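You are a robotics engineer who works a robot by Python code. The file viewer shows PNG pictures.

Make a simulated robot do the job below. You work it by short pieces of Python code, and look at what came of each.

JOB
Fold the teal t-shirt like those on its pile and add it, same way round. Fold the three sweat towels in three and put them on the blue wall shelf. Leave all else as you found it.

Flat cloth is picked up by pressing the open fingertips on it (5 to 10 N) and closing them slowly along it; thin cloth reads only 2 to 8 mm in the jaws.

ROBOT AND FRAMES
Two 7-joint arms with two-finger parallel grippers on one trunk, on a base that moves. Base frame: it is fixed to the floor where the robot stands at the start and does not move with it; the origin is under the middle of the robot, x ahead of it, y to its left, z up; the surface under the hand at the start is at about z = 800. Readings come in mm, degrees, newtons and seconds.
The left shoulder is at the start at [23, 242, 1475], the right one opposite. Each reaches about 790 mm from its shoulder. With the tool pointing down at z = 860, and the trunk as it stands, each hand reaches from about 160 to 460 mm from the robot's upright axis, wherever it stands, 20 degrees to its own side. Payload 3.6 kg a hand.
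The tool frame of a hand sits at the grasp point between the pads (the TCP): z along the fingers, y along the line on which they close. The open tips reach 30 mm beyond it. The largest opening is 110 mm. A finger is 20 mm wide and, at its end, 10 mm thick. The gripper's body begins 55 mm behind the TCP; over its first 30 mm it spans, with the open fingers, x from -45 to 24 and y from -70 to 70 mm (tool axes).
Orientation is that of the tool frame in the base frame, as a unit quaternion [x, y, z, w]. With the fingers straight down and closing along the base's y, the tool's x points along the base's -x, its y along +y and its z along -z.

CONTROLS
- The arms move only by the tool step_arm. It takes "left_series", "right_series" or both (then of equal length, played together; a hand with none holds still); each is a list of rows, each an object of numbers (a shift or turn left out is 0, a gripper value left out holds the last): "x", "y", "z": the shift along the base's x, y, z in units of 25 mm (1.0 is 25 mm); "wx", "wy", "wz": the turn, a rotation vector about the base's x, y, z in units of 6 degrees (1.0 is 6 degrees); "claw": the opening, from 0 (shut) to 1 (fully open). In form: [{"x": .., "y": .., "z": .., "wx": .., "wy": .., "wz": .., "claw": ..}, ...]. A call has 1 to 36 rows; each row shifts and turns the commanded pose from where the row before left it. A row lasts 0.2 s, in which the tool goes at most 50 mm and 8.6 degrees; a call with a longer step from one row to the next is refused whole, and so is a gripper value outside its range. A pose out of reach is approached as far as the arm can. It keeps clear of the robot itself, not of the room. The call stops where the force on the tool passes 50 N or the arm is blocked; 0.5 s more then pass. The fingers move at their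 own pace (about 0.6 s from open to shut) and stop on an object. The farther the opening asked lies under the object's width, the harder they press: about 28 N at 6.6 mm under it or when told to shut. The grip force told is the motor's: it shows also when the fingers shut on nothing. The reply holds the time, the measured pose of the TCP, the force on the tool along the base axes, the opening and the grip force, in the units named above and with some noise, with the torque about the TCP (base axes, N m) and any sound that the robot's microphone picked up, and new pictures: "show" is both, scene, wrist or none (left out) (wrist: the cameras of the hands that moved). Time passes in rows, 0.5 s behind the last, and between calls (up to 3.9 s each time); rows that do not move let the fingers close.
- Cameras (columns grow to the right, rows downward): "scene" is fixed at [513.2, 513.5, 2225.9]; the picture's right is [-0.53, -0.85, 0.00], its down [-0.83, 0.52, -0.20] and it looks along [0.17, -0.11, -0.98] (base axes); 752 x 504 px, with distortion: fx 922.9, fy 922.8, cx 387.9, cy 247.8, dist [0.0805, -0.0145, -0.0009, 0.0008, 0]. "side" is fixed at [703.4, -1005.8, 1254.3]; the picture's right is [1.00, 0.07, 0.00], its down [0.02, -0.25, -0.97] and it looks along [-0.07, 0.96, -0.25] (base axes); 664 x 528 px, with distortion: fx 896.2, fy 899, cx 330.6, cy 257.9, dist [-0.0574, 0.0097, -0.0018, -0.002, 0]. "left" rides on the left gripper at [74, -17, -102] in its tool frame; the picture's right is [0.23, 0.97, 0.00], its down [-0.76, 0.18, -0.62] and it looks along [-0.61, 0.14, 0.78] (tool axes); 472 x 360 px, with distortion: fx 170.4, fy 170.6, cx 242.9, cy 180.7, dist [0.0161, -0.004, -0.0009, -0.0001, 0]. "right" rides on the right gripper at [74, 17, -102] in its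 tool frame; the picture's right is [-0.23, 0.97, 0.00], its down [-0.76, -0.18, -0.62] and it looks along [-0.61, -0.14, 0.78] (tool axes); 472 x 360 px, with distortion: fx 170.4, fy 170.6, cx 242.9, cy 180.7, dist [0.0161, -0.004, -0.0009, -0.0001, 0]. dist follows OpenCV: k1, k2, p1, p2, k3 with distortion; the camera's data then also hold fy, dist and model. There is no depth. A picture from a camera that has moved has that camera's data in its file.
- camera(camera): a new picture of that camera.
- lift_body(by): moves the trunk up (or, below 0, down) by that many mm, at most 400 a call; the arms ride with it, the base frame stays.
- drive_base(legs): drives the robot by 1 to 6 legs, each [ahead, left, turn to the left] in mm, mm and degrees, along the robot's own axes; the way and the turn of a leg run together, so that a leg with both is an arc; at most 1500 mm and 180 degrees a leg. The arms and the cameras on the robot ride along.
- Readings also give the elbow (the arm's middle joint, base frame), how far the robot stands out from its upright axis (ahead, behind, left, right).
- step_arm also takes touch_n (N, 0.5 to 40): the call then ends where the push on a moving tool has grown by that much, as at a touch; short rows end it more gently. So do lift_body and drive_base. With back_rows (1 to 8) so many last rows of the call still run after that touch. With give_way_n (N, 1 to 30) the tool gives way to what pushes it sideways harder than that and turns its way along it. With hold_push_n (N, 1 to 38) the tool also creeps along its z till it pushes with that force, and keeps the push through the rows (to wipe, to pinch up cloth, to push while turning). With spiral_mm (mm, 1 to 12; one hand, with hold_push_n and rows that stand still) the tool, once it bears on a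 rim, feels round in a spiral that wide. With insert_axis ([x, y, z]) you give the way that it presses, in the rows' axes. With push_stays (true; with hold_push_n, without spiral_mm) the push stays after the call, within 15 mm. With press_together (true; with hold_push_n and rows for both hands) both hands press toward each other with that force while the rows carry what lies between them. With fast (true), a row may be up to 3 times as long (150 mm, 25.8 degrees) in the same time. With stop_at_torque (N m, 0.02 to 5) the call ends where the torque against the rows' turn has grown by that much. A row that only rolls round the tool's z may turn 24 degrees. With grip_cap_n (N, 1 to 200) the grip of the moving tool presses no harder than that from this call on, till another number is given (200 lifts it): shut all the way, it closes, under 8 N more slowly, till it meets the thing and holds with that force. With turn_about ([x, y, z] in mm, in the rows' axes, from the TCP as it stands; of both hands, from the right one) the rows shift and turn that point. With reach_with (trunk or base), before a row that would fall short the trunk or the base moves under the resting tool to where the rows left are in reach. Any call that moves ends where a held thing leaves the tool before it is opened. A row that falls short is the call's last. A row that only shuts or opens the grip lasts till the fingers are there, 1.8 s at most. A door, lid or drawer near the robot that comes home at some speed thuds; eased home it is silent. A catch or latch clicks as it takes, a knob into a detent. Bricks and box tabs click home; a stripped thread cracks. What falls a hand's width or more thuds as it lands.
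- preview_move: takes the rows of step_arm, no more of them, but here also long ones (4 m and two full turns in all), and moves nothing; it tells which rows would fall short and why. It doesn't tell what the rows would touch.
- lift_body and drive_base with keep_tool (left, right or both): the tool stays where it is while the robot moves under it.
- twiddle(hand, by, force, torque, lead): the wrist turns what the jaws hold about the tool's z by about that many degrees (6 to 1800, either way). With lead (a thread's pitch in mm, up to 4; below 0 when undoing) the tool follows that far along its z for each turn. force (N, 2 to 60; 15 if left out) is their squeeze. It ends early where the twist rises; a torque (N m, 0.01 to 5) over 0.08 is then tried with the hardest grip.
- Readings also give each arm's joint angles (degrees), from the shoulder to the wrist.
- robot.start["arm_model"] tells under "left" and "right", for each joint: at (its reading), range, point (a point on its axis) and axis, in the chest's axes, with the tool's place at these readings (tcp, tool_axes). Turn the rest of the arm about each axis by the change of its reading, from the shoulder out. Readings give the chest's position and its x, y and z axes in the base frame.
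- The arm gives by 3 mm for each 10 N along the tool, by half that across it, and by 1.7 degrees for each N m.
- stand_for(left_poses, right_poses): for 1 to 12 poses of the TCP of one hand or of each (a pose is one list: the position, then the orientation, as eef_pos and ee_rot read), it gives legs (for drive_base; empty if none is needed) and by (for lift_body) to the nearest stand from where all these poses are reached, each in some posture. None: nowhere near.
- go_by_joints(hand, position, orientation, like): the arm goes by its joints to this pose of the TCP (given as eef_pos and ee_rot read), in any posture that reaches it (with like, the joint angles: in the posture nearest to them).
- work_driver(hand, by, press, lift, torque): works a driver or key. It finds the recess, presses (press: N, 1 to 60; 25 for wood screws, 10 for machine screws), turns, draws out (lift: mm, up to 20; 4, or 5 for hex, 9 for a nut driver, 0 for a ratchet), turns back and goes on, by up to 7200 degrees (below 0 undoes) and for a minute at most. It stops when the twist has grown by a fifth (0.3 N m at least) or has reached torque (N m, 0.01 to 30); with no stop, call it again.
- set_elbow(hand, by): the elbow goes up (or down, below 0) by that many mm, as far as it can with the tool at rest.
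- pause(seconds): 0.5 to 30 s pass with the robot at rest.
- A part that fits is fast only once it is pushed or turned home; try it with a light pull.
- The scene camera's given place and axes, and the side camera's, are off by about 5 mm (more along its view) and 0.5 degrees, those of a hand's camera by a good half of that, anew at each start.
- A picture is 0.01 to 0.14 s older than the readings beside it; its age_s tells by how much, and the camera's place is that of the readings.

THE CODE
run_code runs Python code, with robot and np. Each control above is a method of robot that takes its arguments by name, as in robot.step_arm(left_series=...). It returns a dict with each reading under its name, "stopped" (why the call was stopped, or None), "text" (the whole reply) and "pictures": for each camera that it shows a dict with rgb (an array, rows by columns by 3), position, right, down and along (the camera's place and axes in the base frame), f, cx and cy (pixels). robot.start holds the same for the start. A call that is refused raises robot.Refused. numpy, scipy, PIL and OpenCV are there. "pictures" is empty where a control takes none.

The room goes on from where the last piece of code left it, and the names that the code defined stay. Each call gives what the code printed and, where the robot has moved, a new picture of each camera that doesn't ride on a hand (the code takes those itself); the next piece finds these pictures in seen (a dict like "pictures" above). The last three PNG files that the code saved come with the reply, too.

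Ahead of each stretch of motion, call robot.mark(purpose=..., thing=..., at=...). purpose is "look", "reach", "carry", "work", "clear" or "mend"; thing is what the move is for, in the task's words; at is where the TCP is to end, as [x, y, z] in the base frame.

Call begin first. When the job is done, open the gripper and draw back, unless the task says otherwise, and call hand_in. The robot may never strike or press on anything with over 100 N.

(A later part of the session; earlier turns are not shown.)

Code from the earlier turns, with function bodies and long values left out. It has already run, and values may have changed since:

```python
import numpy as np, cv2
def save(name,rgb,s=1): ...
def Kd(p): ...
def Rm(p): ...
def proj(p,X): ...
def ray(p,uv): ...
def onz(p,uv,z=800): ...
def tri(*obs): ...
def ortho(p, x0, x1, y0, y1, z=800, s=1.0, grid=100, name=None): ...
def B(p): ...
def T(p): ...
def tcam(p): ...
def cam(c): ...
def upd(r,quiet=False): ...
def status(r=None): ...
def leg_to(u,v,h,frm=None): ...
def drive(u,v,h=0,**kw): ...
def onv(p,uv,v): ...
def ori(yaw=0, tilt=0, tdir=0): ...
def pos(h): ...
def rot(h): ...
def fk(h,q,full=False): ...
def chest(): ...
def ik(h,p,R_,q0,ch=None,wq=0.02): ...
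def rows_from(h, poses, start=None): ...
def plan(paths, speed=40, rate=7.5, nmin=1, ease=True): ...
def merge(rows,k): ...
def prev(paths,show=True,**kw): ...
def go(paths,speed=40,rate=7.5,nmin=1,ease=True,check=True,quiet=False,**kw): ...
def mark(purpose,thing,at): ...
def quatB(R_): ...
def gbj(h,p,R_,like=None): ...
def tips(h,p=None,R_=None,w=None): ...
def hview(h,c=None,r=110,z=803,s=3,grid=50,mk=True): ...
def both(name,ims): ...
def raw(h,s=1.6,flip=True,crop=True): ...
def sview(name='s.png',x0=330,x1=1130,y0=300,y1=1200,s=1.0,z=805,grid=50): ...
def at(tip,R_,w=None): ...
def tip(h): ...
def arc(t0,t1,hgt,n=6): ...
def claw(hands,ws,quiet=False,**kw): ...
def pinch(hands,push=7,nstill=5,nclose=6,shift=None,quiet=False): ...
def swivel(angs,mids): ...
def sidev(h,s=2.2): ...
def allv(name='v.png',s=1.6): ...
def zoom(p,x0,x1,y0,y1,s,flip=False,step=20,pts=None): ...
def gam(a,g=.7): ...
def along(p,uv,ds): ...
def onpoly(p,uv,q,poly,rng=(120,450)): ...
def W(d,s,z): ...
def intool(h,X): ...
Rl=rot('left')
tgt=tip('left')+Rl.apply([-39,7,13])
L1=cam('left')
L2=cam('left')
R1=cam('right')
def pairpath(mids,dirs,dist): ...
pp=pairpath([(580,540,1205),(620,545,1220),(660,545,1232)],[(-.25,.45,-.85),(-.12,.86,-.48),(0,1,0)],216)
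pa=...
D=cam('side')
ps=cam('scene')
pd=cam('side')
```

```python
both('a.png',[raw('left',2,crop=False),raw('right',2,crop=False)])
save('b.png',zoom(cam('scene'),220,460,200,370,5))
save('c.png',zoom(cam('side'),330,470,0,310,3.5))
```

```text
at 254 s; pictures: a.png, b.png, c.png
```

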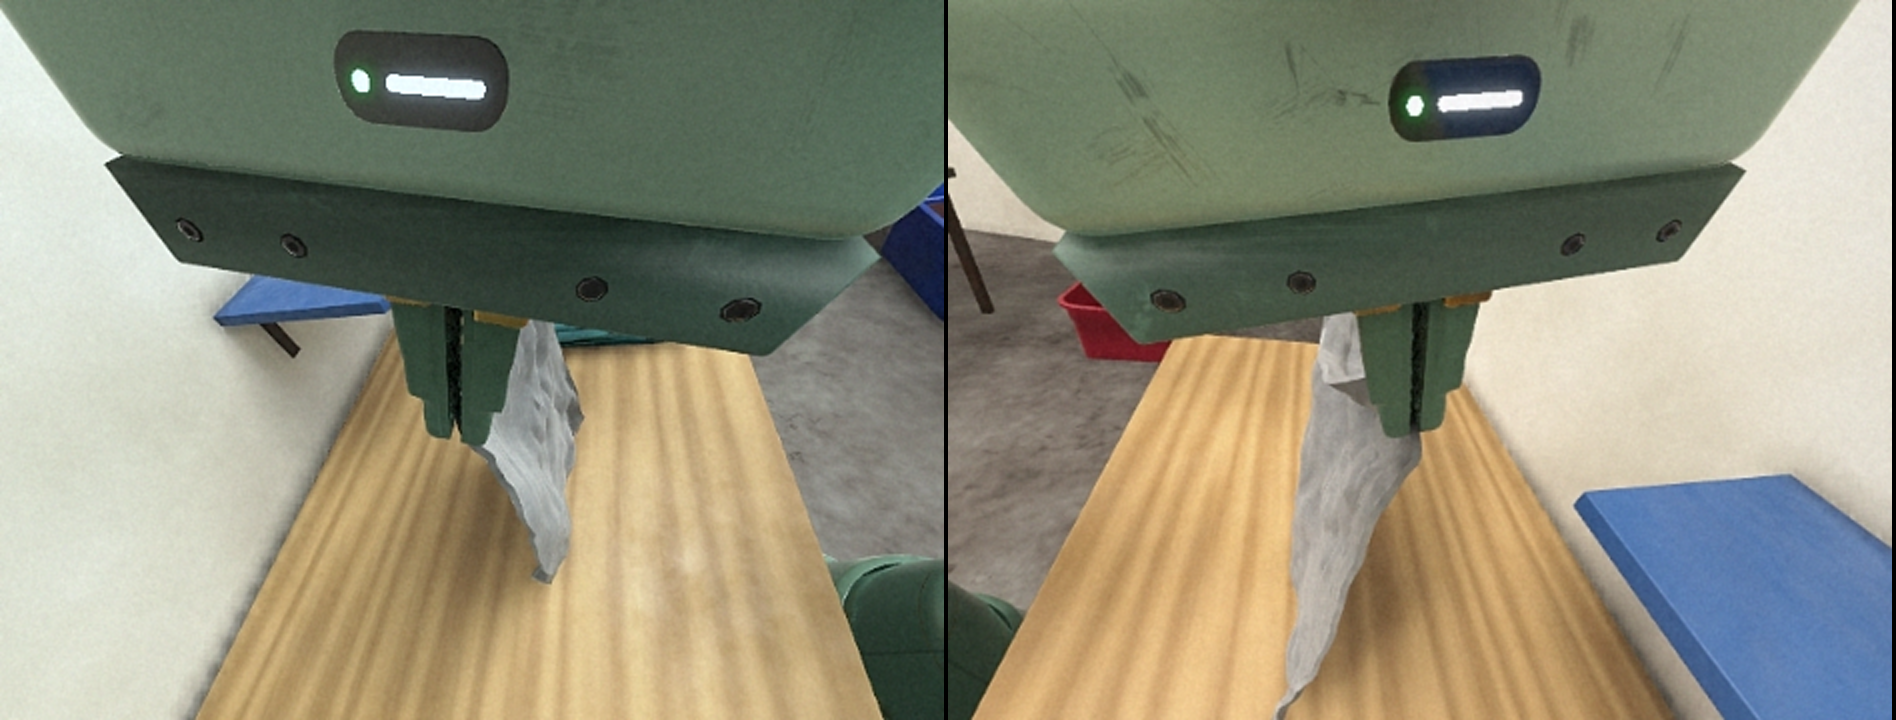

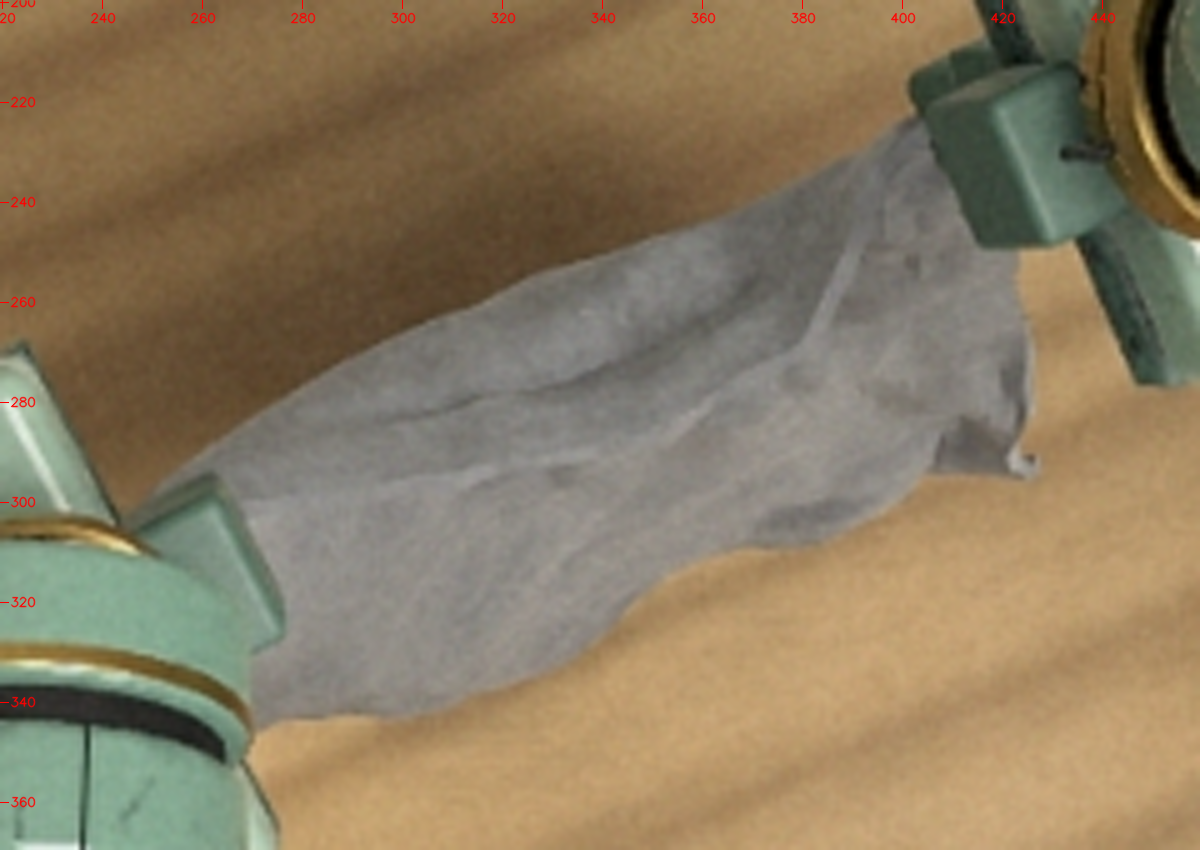

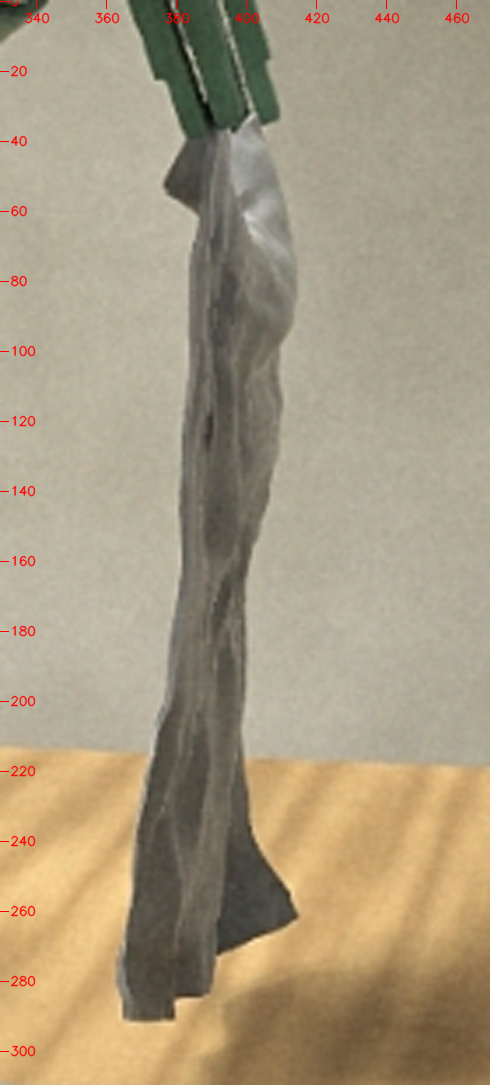

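```python
mark('work','grey sweat towel',(425,660,960))
RL=ori(-90,20,0); RR=ori(90,23,25)
go({'left':[at((750,660,1245),RL)],'right':[at((750,435,1245),RR)]},speed=30)
upd(robot.lift_body(by=-60))
both('a.png',[zoom(cam('side'),330,560,0,360,2.5),zoom(cam('scene'),200,440,130,370,3.5)])
print(tip('left'),tip('right'))
```

```text
t=255.7 stop=None 
 left: p=[ 740.   659.5 1273.6] z=[ 0.34  0.   -0.94] y=[ 0.94 -0.01  0.34] F=[ 0.1 -0.3  0.9] w=2.7 g=6.2 elb=[ 458.  810. 1337.] q=[73, -4, -38, 57, 74, -128, -10]
 right: p=[ 739.7  429.8 1273.1] z=[ 0.35  0.16 -0.92] y=[-0.94  0.03 -0.35] F=[-0.2 -0.4 -0.5] w=2.7 g=19.4 elb=[ 445.  258. 1340.] q=[74, 25, -50, 74, 96, -113, -17]
 base u,v,h=129,605,0.1 chest=[ 139.  607. 1410.] cz=[ 0.02 -0.    1.  ] travel=[-523.0, 240.0] out=[640.0, 320.0, 300.0, 430.0]
t=257.0 stop=None 
 left: p=[ 740.2  659.3 1214.2] z=[ 0.34  0.   -0.94] y=[ 0.94 -0.01  0.34] F=[-0.6 -0.1  0.4] w=2.7 g=6.0 elb=[ 462.  804. 1263.] q=[72, -6, -34, 60, 72, -133, -8]
 right: p=[ 739.9  430.  1213.7] z=[ 0.35  0.17 -0.92] y=[-0.94  0.03 -0.35] F=[ 0.  -0.4 -0.9] w=2.7 g=19.4 elb=[ 450.  243. 1292.] q=[78, 28, -56, 76, 99, -109, -16]
 base u,v,h=129,605,0.1 chest=[ 146.  607. 1349.] cz=[0.04 0.   1.  ] travel=[-463.0, 300.0] out=[640.0, 320.0, 300.0, 440.0]
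[ 750.32462031  659.30324357 1185.96065067] [ 750.24404416  434.92728559 1185.99212729]
at 257 s; pictures: scene, side, a.png
```

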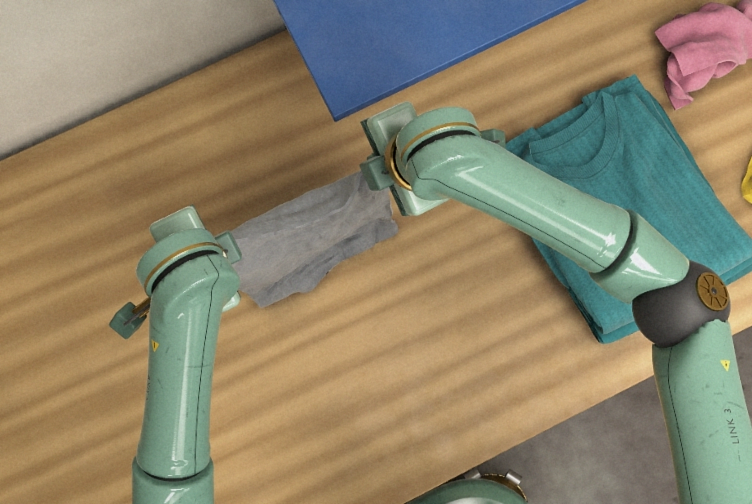

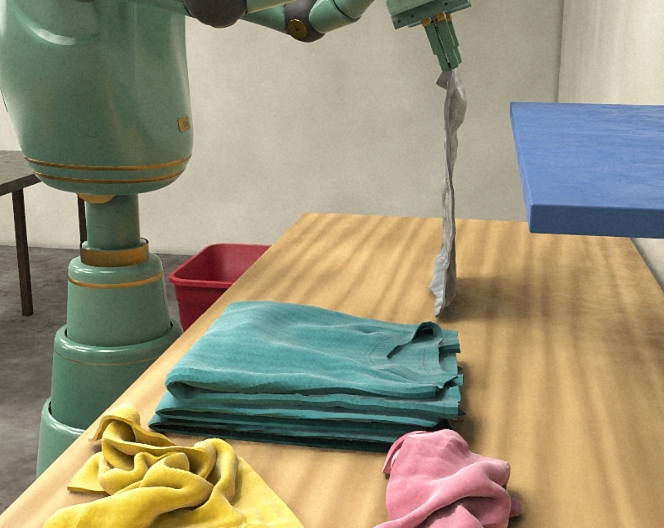

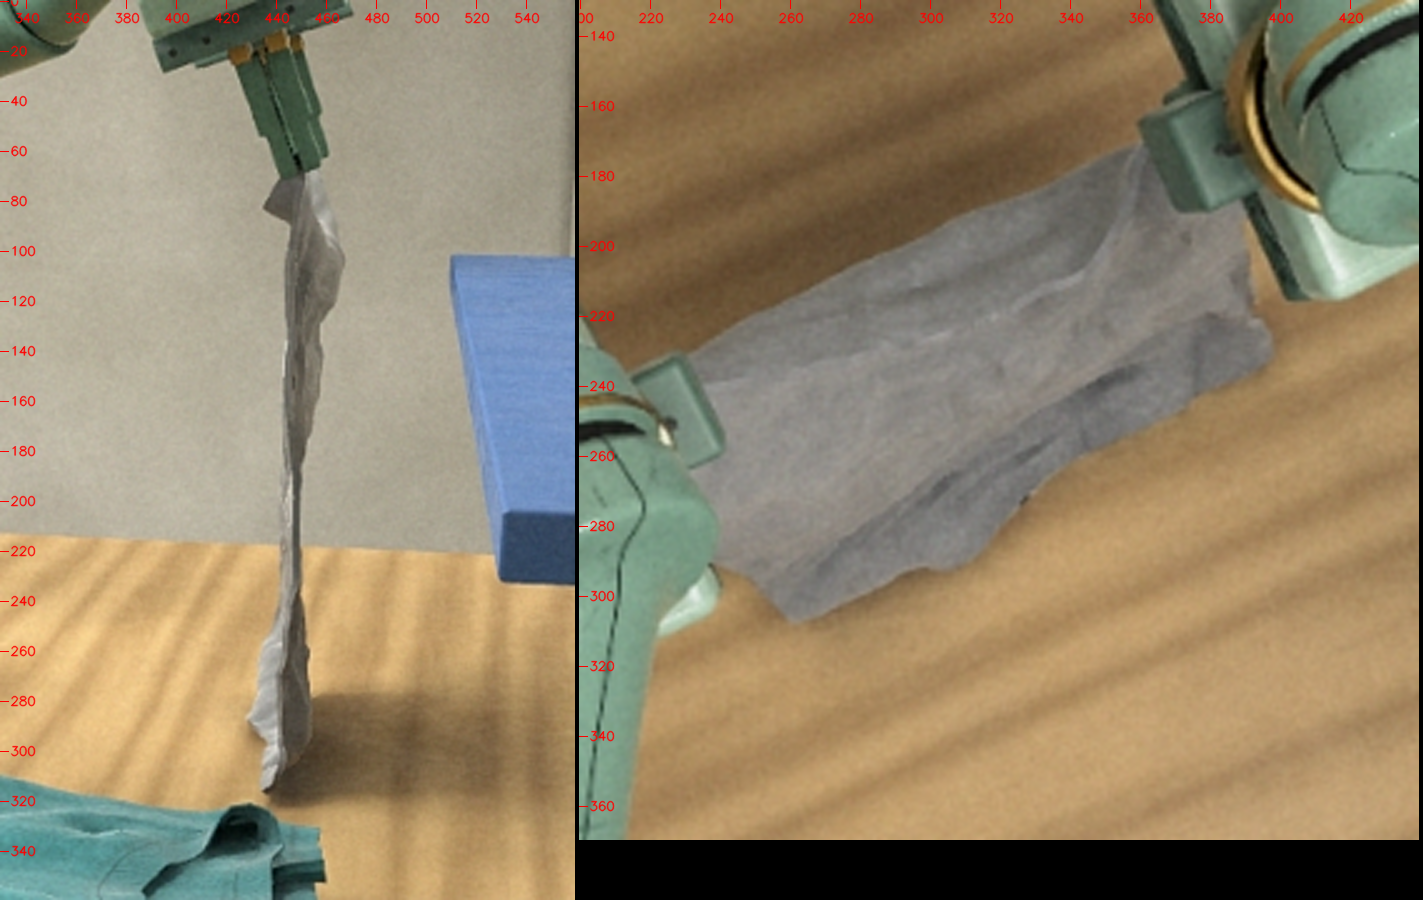

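```python
pts=[(675,1183),(595,1120),(510,1030),(430,940)]
tl=[20,15,8,0]
P={'left':[at((u,660,z),ori(-90,t,0)) for (u,z),t in zip(pts,tl)],
   'right':[at((u,435,z),ori(90,t+3,25 if t>5 else 60)) for (u,z),t in zip(pts,tl)]}
mark('work','grey sweat towel',(430,660,970))
go(P,speed=28)
sview('a.png',x0=330,x1=850,y0=330,y1=800,s=2)
both('b.png',[sidev('left'),sidev('right')])
save('c.png',zoom(cam('side'),180,480,150,400,4))
```

```text
t=261.0 stop=None 
 left: p=[429.4 660.5 968.9] z=[-0. -0. -1.] y=[ 1.    0.01 -0.  ] F=[-0.1 -0.3  0.5] w=2.7 g=5.9 elb=[ 352.  937. 1115.] q=[40, 21, -72, 114, 90, -129, 36]
 right: p=[428.2 434.3 969.4] z=[ 0.03  0.04 -1.  ] y=[-1.    0.   -0.03] F=[ 0.2 -0.3  0. ] w=2.7 g=20.2 elb=[ 328.  154. 1183.] q=[45, 48, -77, 126, 83, -104, 18]
 base u,v,h=129,605,0.1 chest=[ 146.  607. 1349.] cz=[0.04 0.   1.  ] travel=[-463.0, 300.0] out=[360.0, 320.0, 390.0, 520.0]
at 261 s; pictures: scene, side, a.png, b.png, c.png
```

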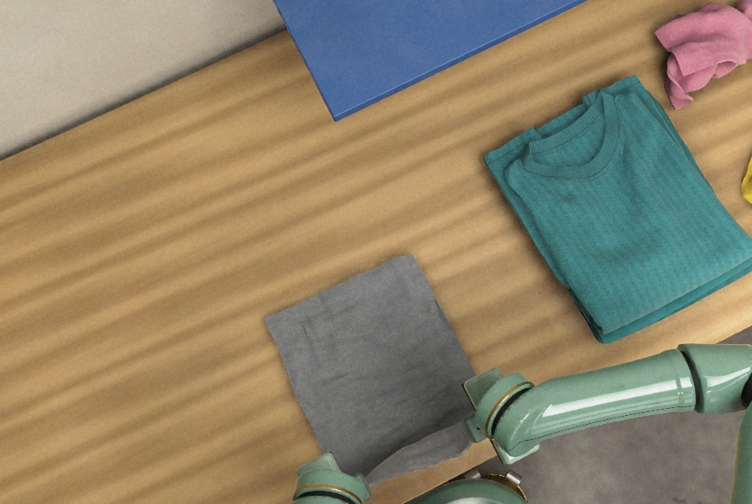

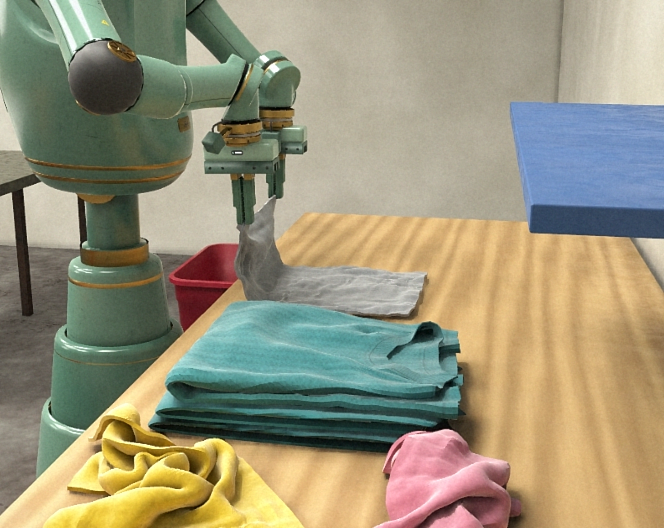

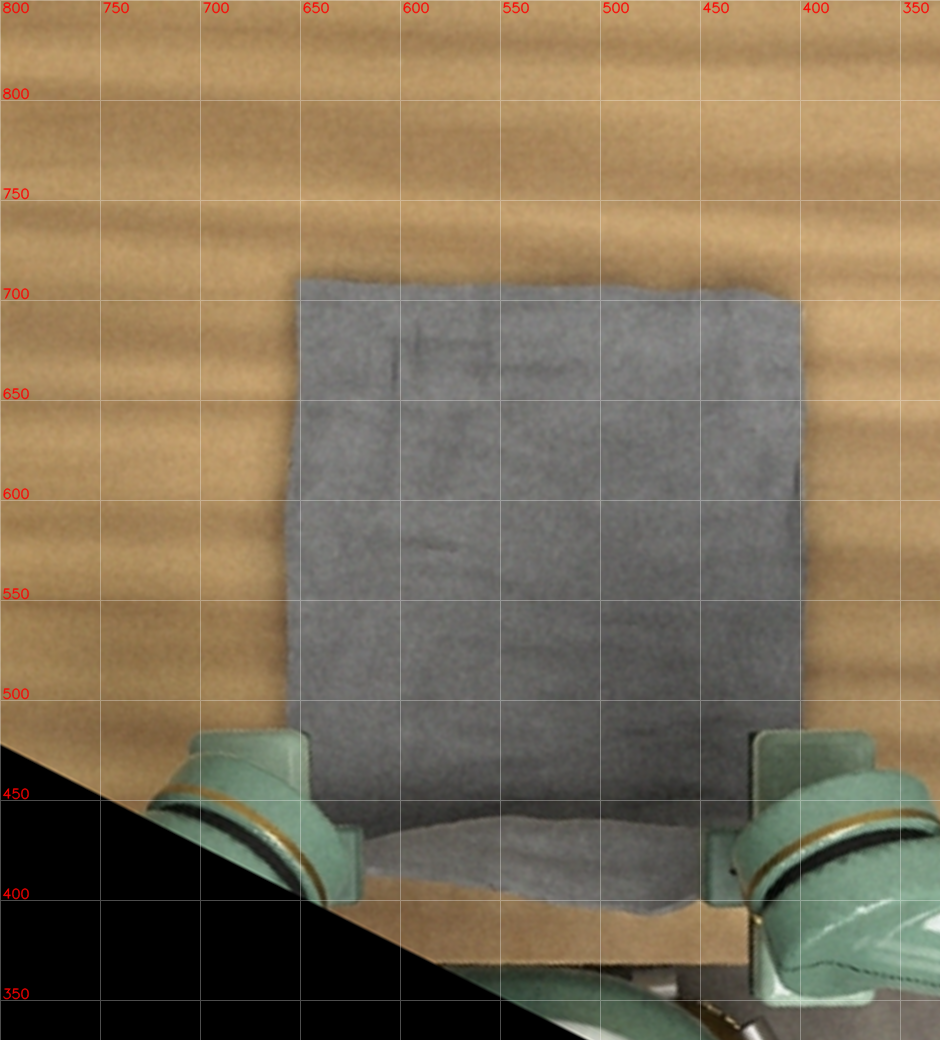

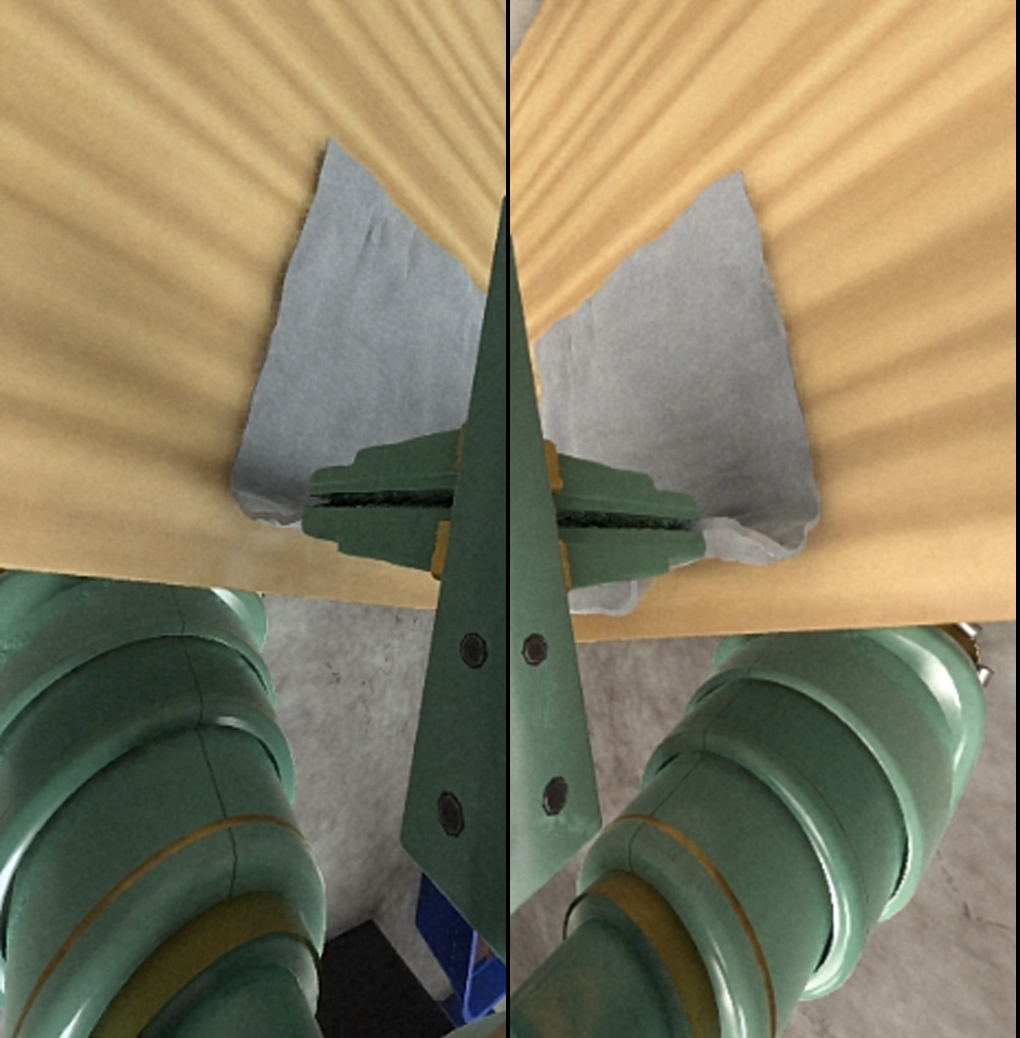

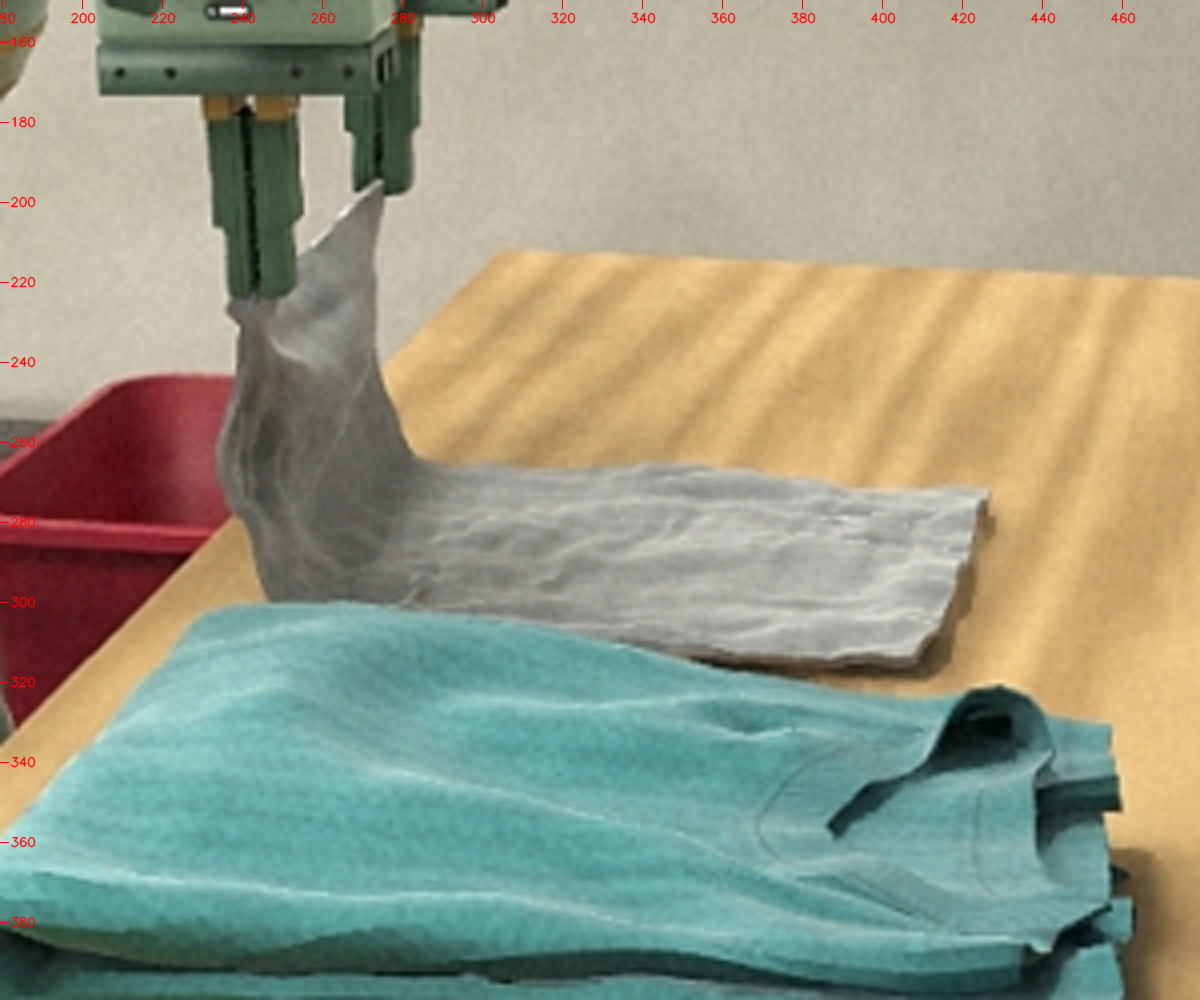

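```python
mark('work','grey sweat towel',(560,661,855))
RL=ori(-90,0,0); RR=ori(90,0,0)
go({'left':[at((455,661,937),RL),at((500,661,908),RL)],'right':[at((455,417,937),RR),at((500,413,908),RR)]},speed=18)
sview('a.png',x0=350,x1=750,y0=330,y1=750,s=2.2)
both('b.png',[sidev('left'),sidev('right')])
save('c.png',zoom(cam('side'),200,460,170,340,5))
```

```text
t=262.8 stop=None 
 left: p=[499.7 660.8 938.4] z=[ 0. -0. -1.] y=[ 1. -0.  0.] F=[ 0.3 -2.4  0.5] w=2.7 g=5.9 elb=[ 359.  914. 1113.] q=[40, 16, -66, 96, 82, -120, 16]
 right: p=[500.3 412.9 938.3] z=[ 0.01  0.   -1.  ] y=[-1.   -0.   -0.01] F=[-0.1  1.9  0.1] w=2.7 g=20.2 elb=[ 344.  173. 1176.] q=[46, 44, -73, 108, 84, -100, 3]
 base u,v,h=129,605,0.1 chest=[ 146.  607. 1350.] cz=[0.04 0.   1.  ] travel=[-463.0, 300.0] out=[430.0, 320.0, 370.0, 510.0]
at 263 s; pictures: scene, side, a.png, b.png, c.png
```

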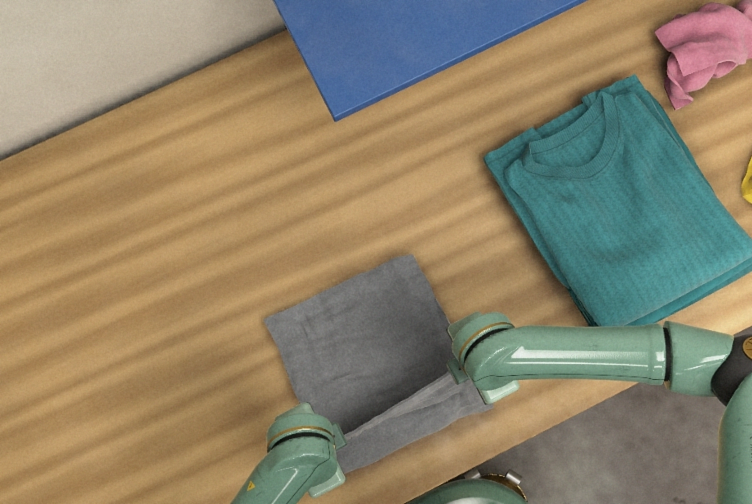

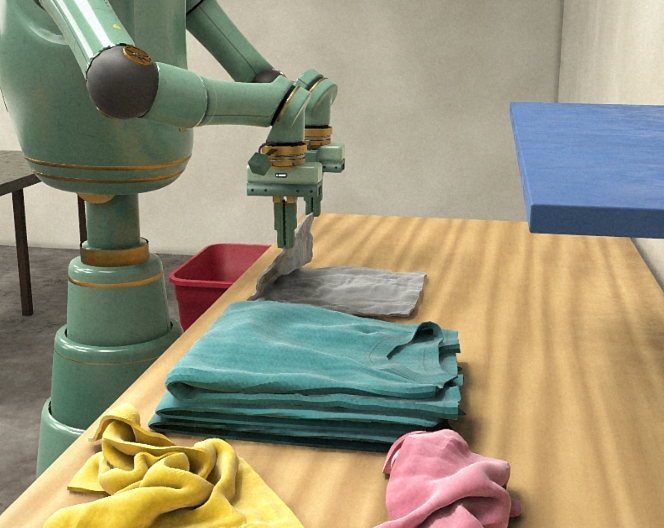

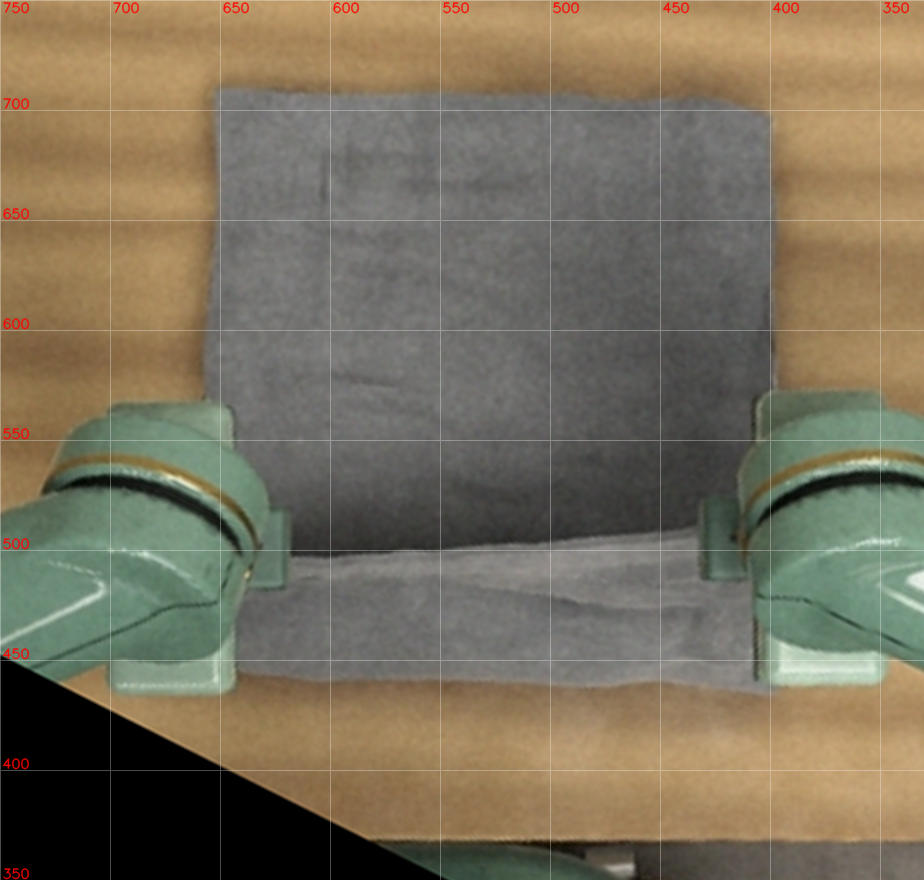

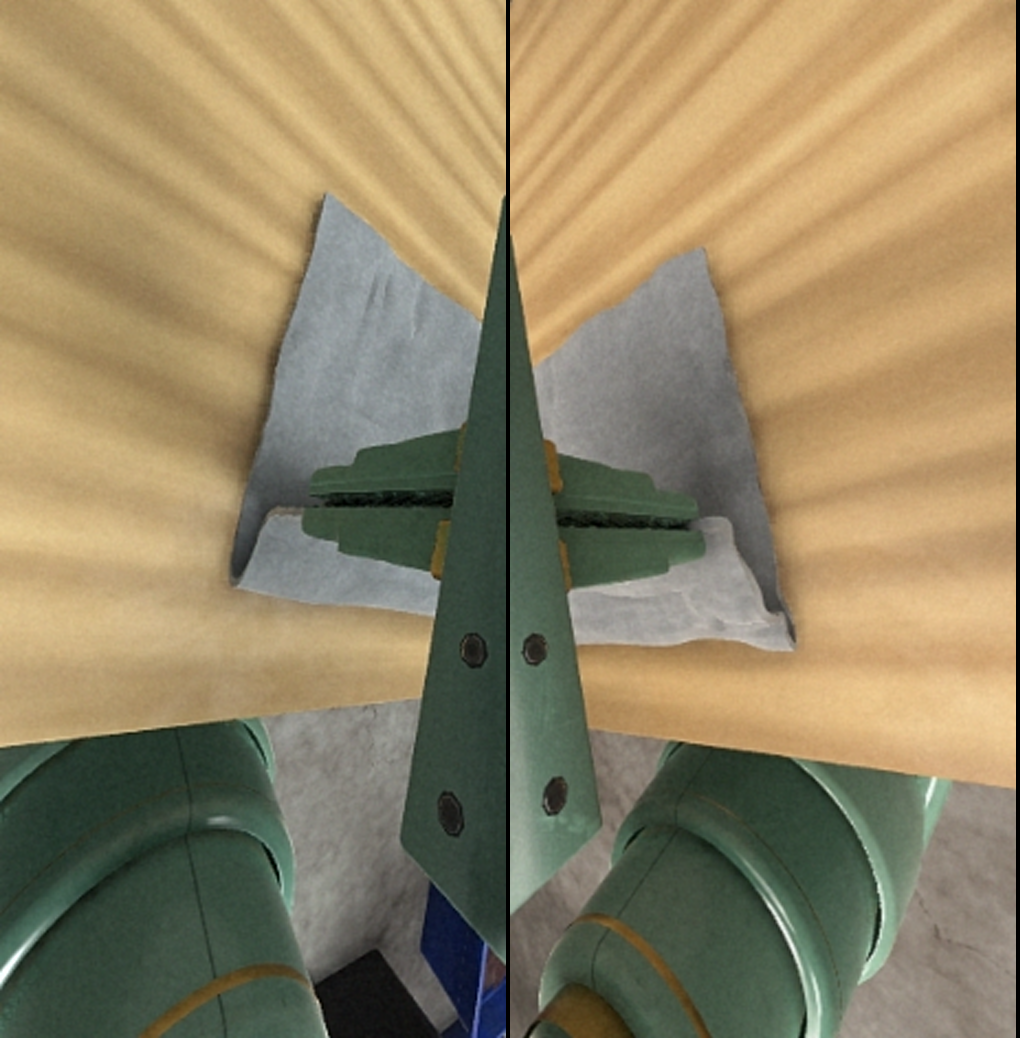

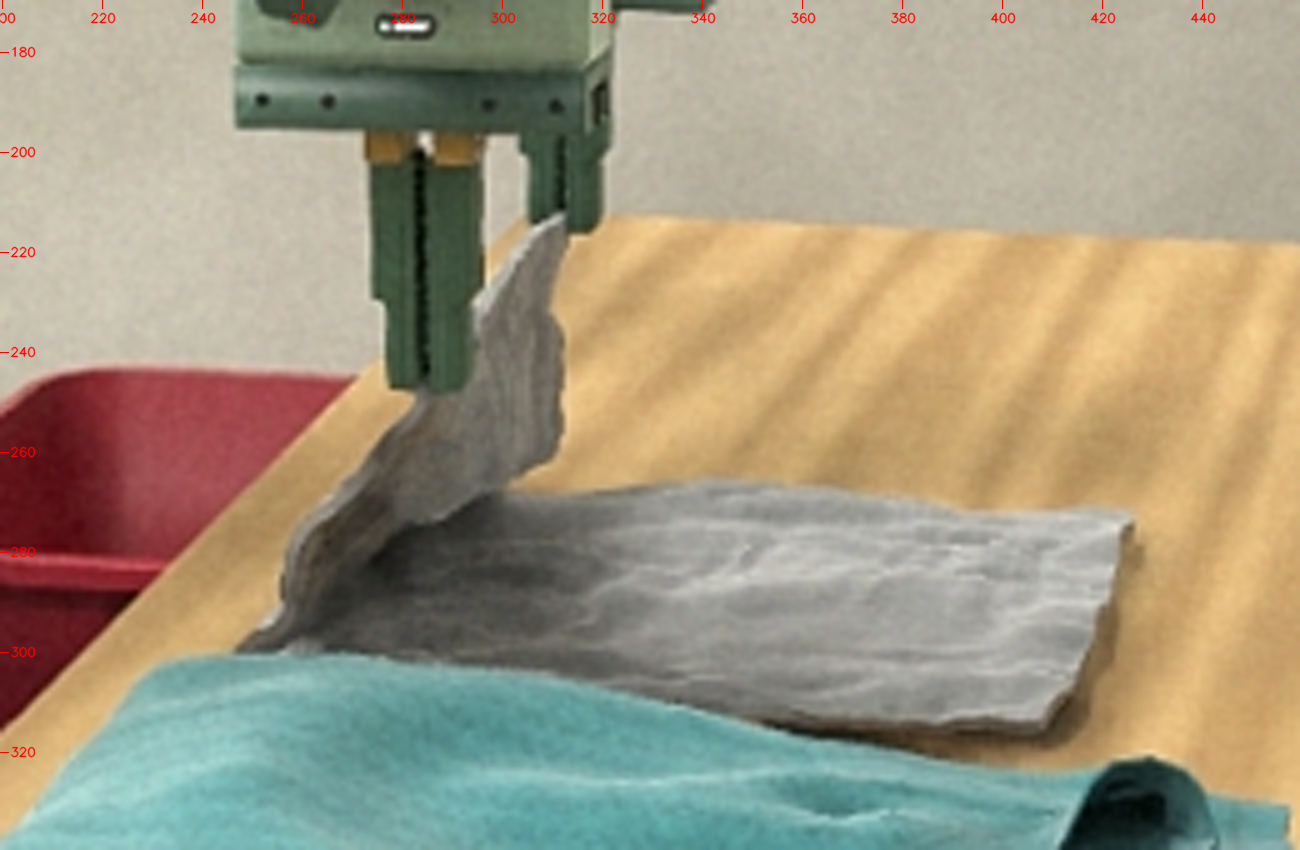

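```python
RL=ori(-90,8,180); RR=ori(90,8,180); RL2=ori(-90,15,180); RR2=ori(90,15,180)
P={'left':[at((538,660,868),RL),at((563,660,822),RL2)],'right':[at((538,414,868),RR),at((563,414,822),RR2)]}
t=prev(P,speed=18)
if 'fall short' not in t:
    go(P,speed=18)
    sview('a.png',x0=350,x1=750,y0=330,y1=750,s=2.2)
    both('b.png',[sidev('left'),sidev('right')])
    save('c.png',zoom(cam('side'),200,460,170,340,5))
```

```text
preview N=8 k=1: every row is in reach
t=265.2 stop=None 
 left: p=[571. 660. 851.] z=[-0.26  0.   -0.96] y=[ 0.96  0.01 -0.26] F=[ 0.2 -1.2  0.4] w=2.7 g=6.3 elb=[ 397.  807. 1144.] q=[48, -3, -61, 38, 80, -102, -22]
 right: p=[571.  414.  850.6] z=[-0.26  0.   -0.96] y=[-0.96  0.    0.26] F=[0.2 0.9 0.7] w=2.7 g=19.7 elb=[ 393.  279. 1150.] q=[49, 22, -71, 58, 94, -99, -26]
 base u,v,h=129,605,0.1 chest=[ 146.  608. 1350.] cz=[0.04 0.   1.  ] travel=[-463.0, 300.0] out=[550.0, 320.0, 300.0, 400.0]
at 265 s; pictures: scene, side, a.png, b.png, c.png
```

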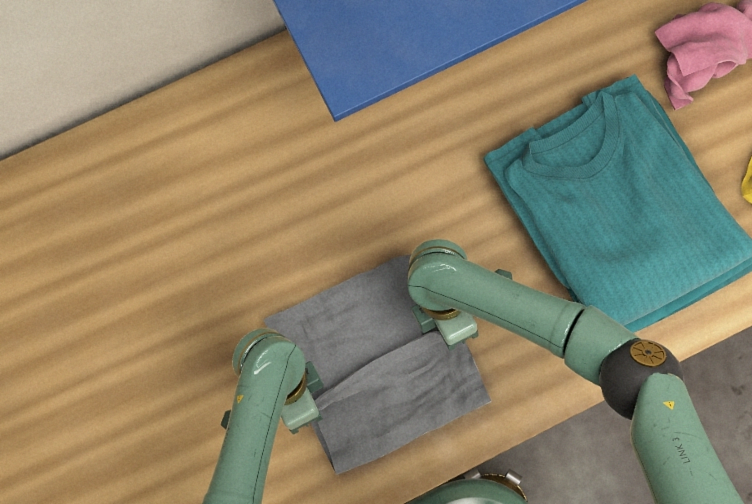

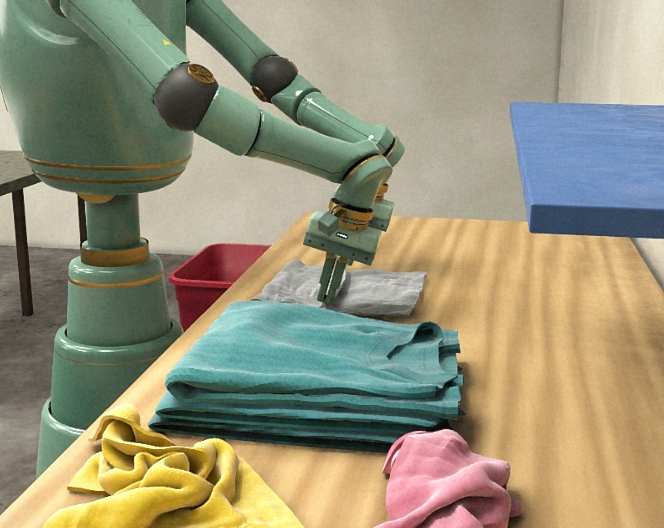

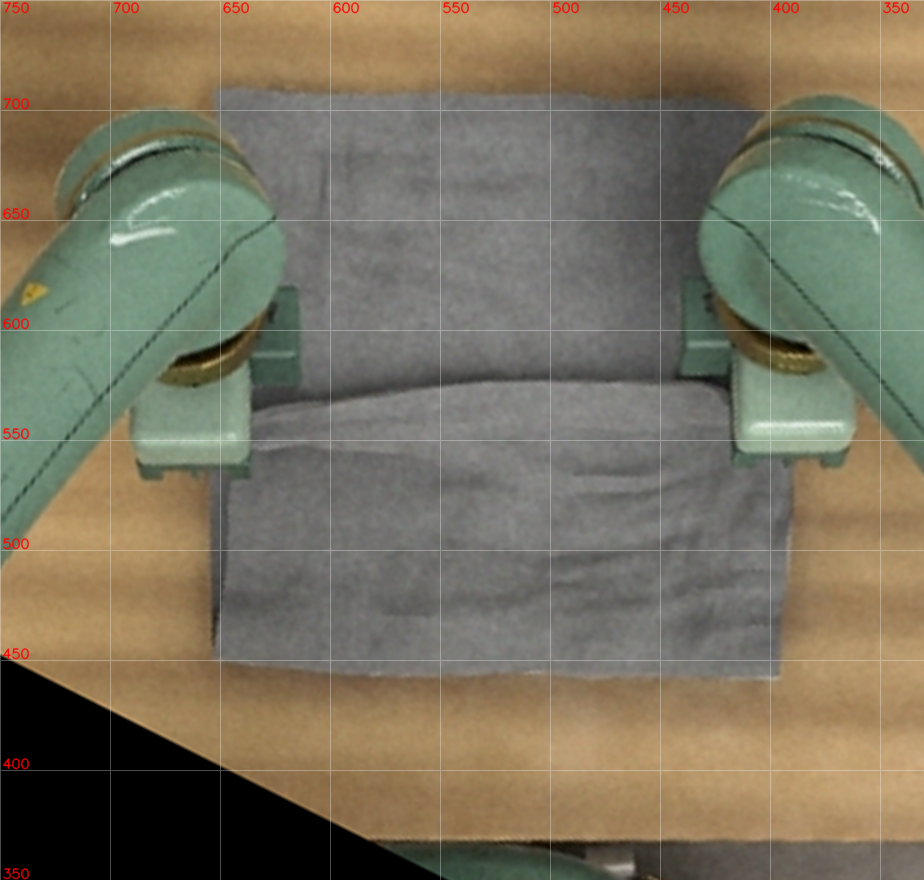

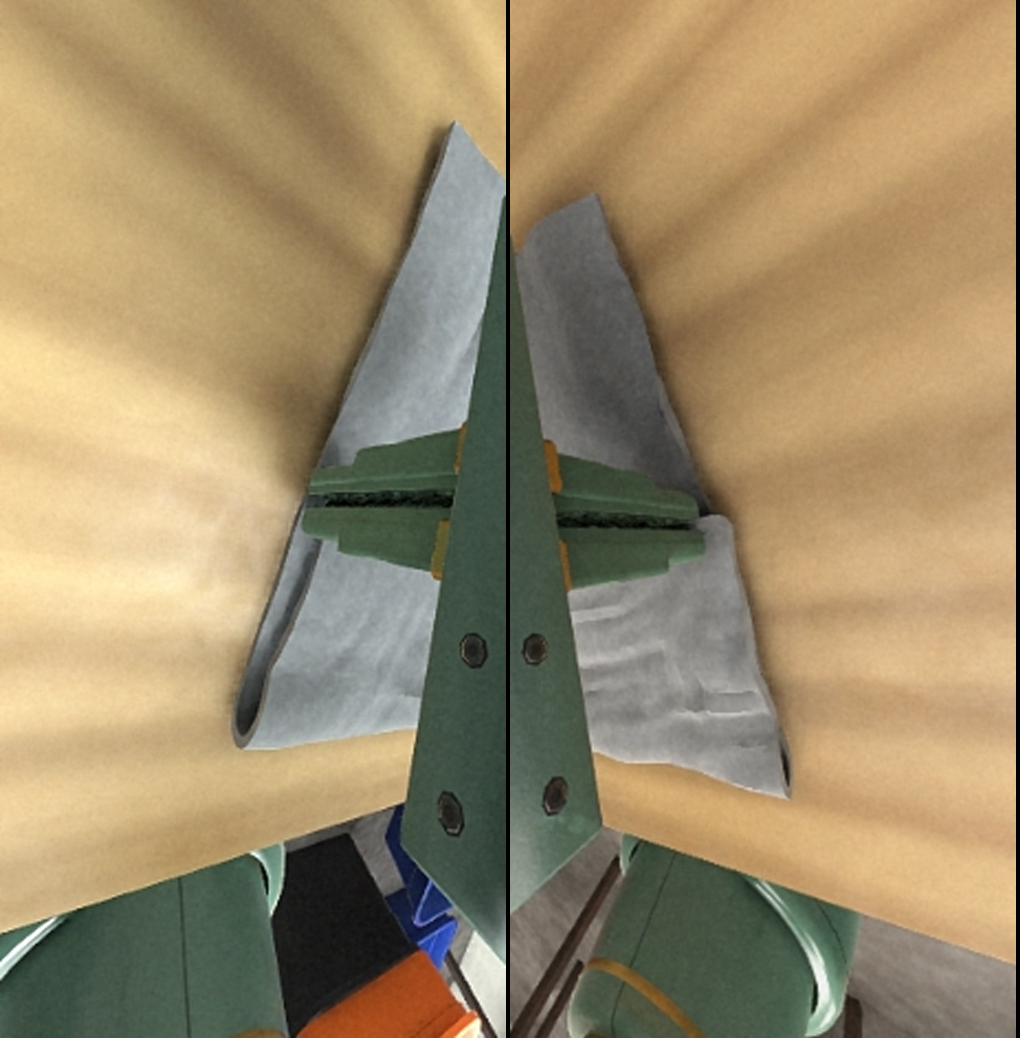

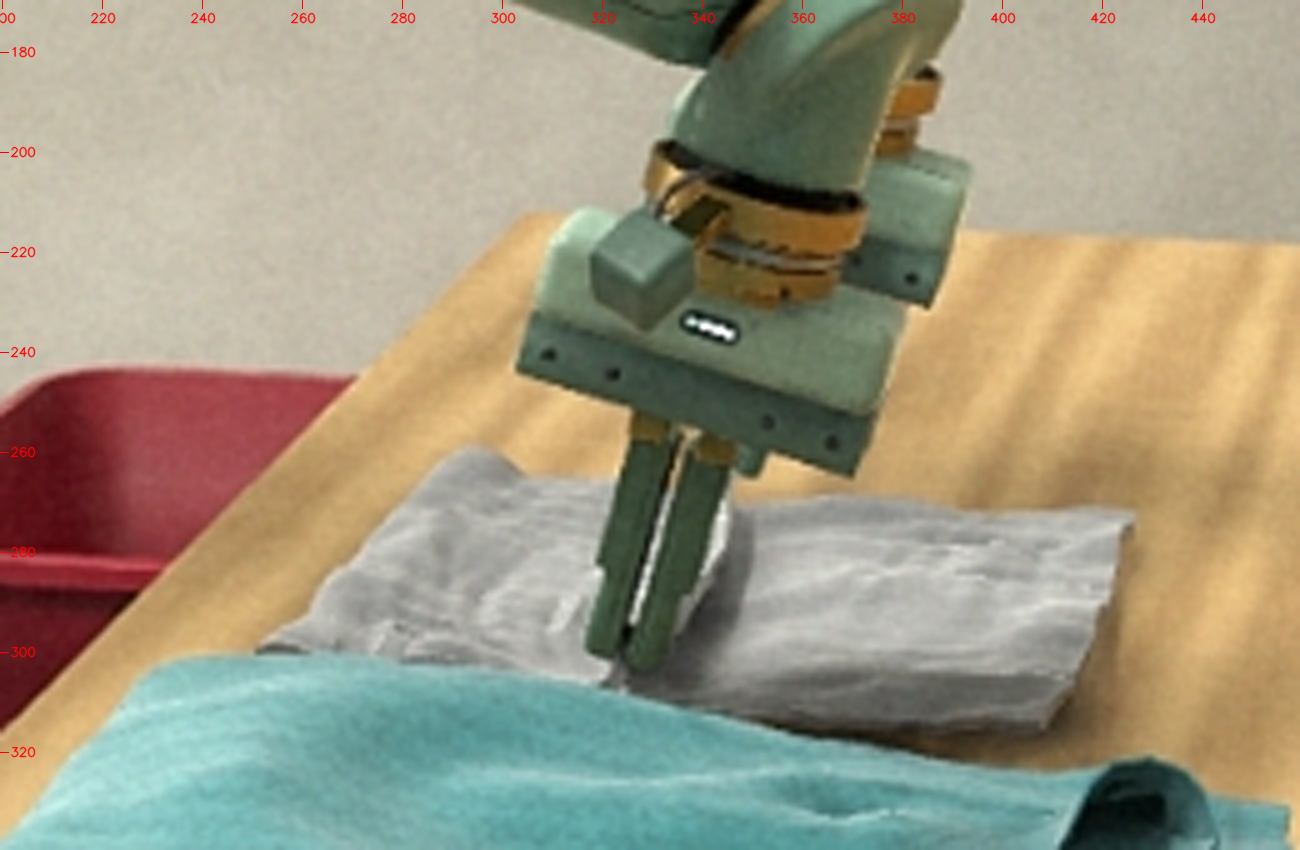

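```python
mark('clear','grey sweat towel',(600,660,940))
go({'left':[at((565,665,820),RL2,16),at((574,665,823),RL2,30)],'right':[at((565,418,820),RR2,16),at((574,418,823),RR2,30)]},speed=5,nmin=4,quiet=True)
mark('reach','grey sweat towel far corners',(700,645,960))
RL=ori(-90,0,0); RR=ori(90,0,0)
P={'left':[at((590,662,860),RL2,34),at((650,655,915),RL,40),at((700,645,940),RL,44)],'right':[at((590,418,860),RR2,34),at((650,418,915),RR,40),at((700,418,940),RR,44)]}
t=prev(P,speed=35)
if 'fall short' not in t: go(P,speed=35)
sview('a.png',x0=350,x1=800,y0=330,y1=750,s=2.2)
both('b.png',[hview('left',c=(680,640),r=80,s=4),hview('right',c=(680,420),r=80,s=4)])
```

```text
preview N=6 k=1: every row is in reach
t=268.4 stop=None 
 left: p=[699.8 645.6 970.1] z=[ 0.  0. -1.] y=[1. 0. 0.] F=[-0.1 -0.4  0.3] w=42.9 g=0.0 elb=[ 441.  746. 1249.] q=[69, -15, -57, 13, 74, -91, -37]
 right: p=[700.1 418.6 970.7] z=[-0.   -0.01 -1.  ] y=[-1.  0.  0.] F=[-0.2 -0.1  0.2] w=42.9 g=0.1 elb=[ 441.  301. 1211.] q=[63, 17, -66, 51, 90, -100, -29]
 base u,v,h=129,605,0.1 chest=[ 146.  607. 1350.] cz=[0.04 0.   1.  ] travel=[-463.0, 300.0] out=[630.0, 320.0, 310.0, 380.0]
at 268 s; pictures: scene, side, a.png, b.png
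```

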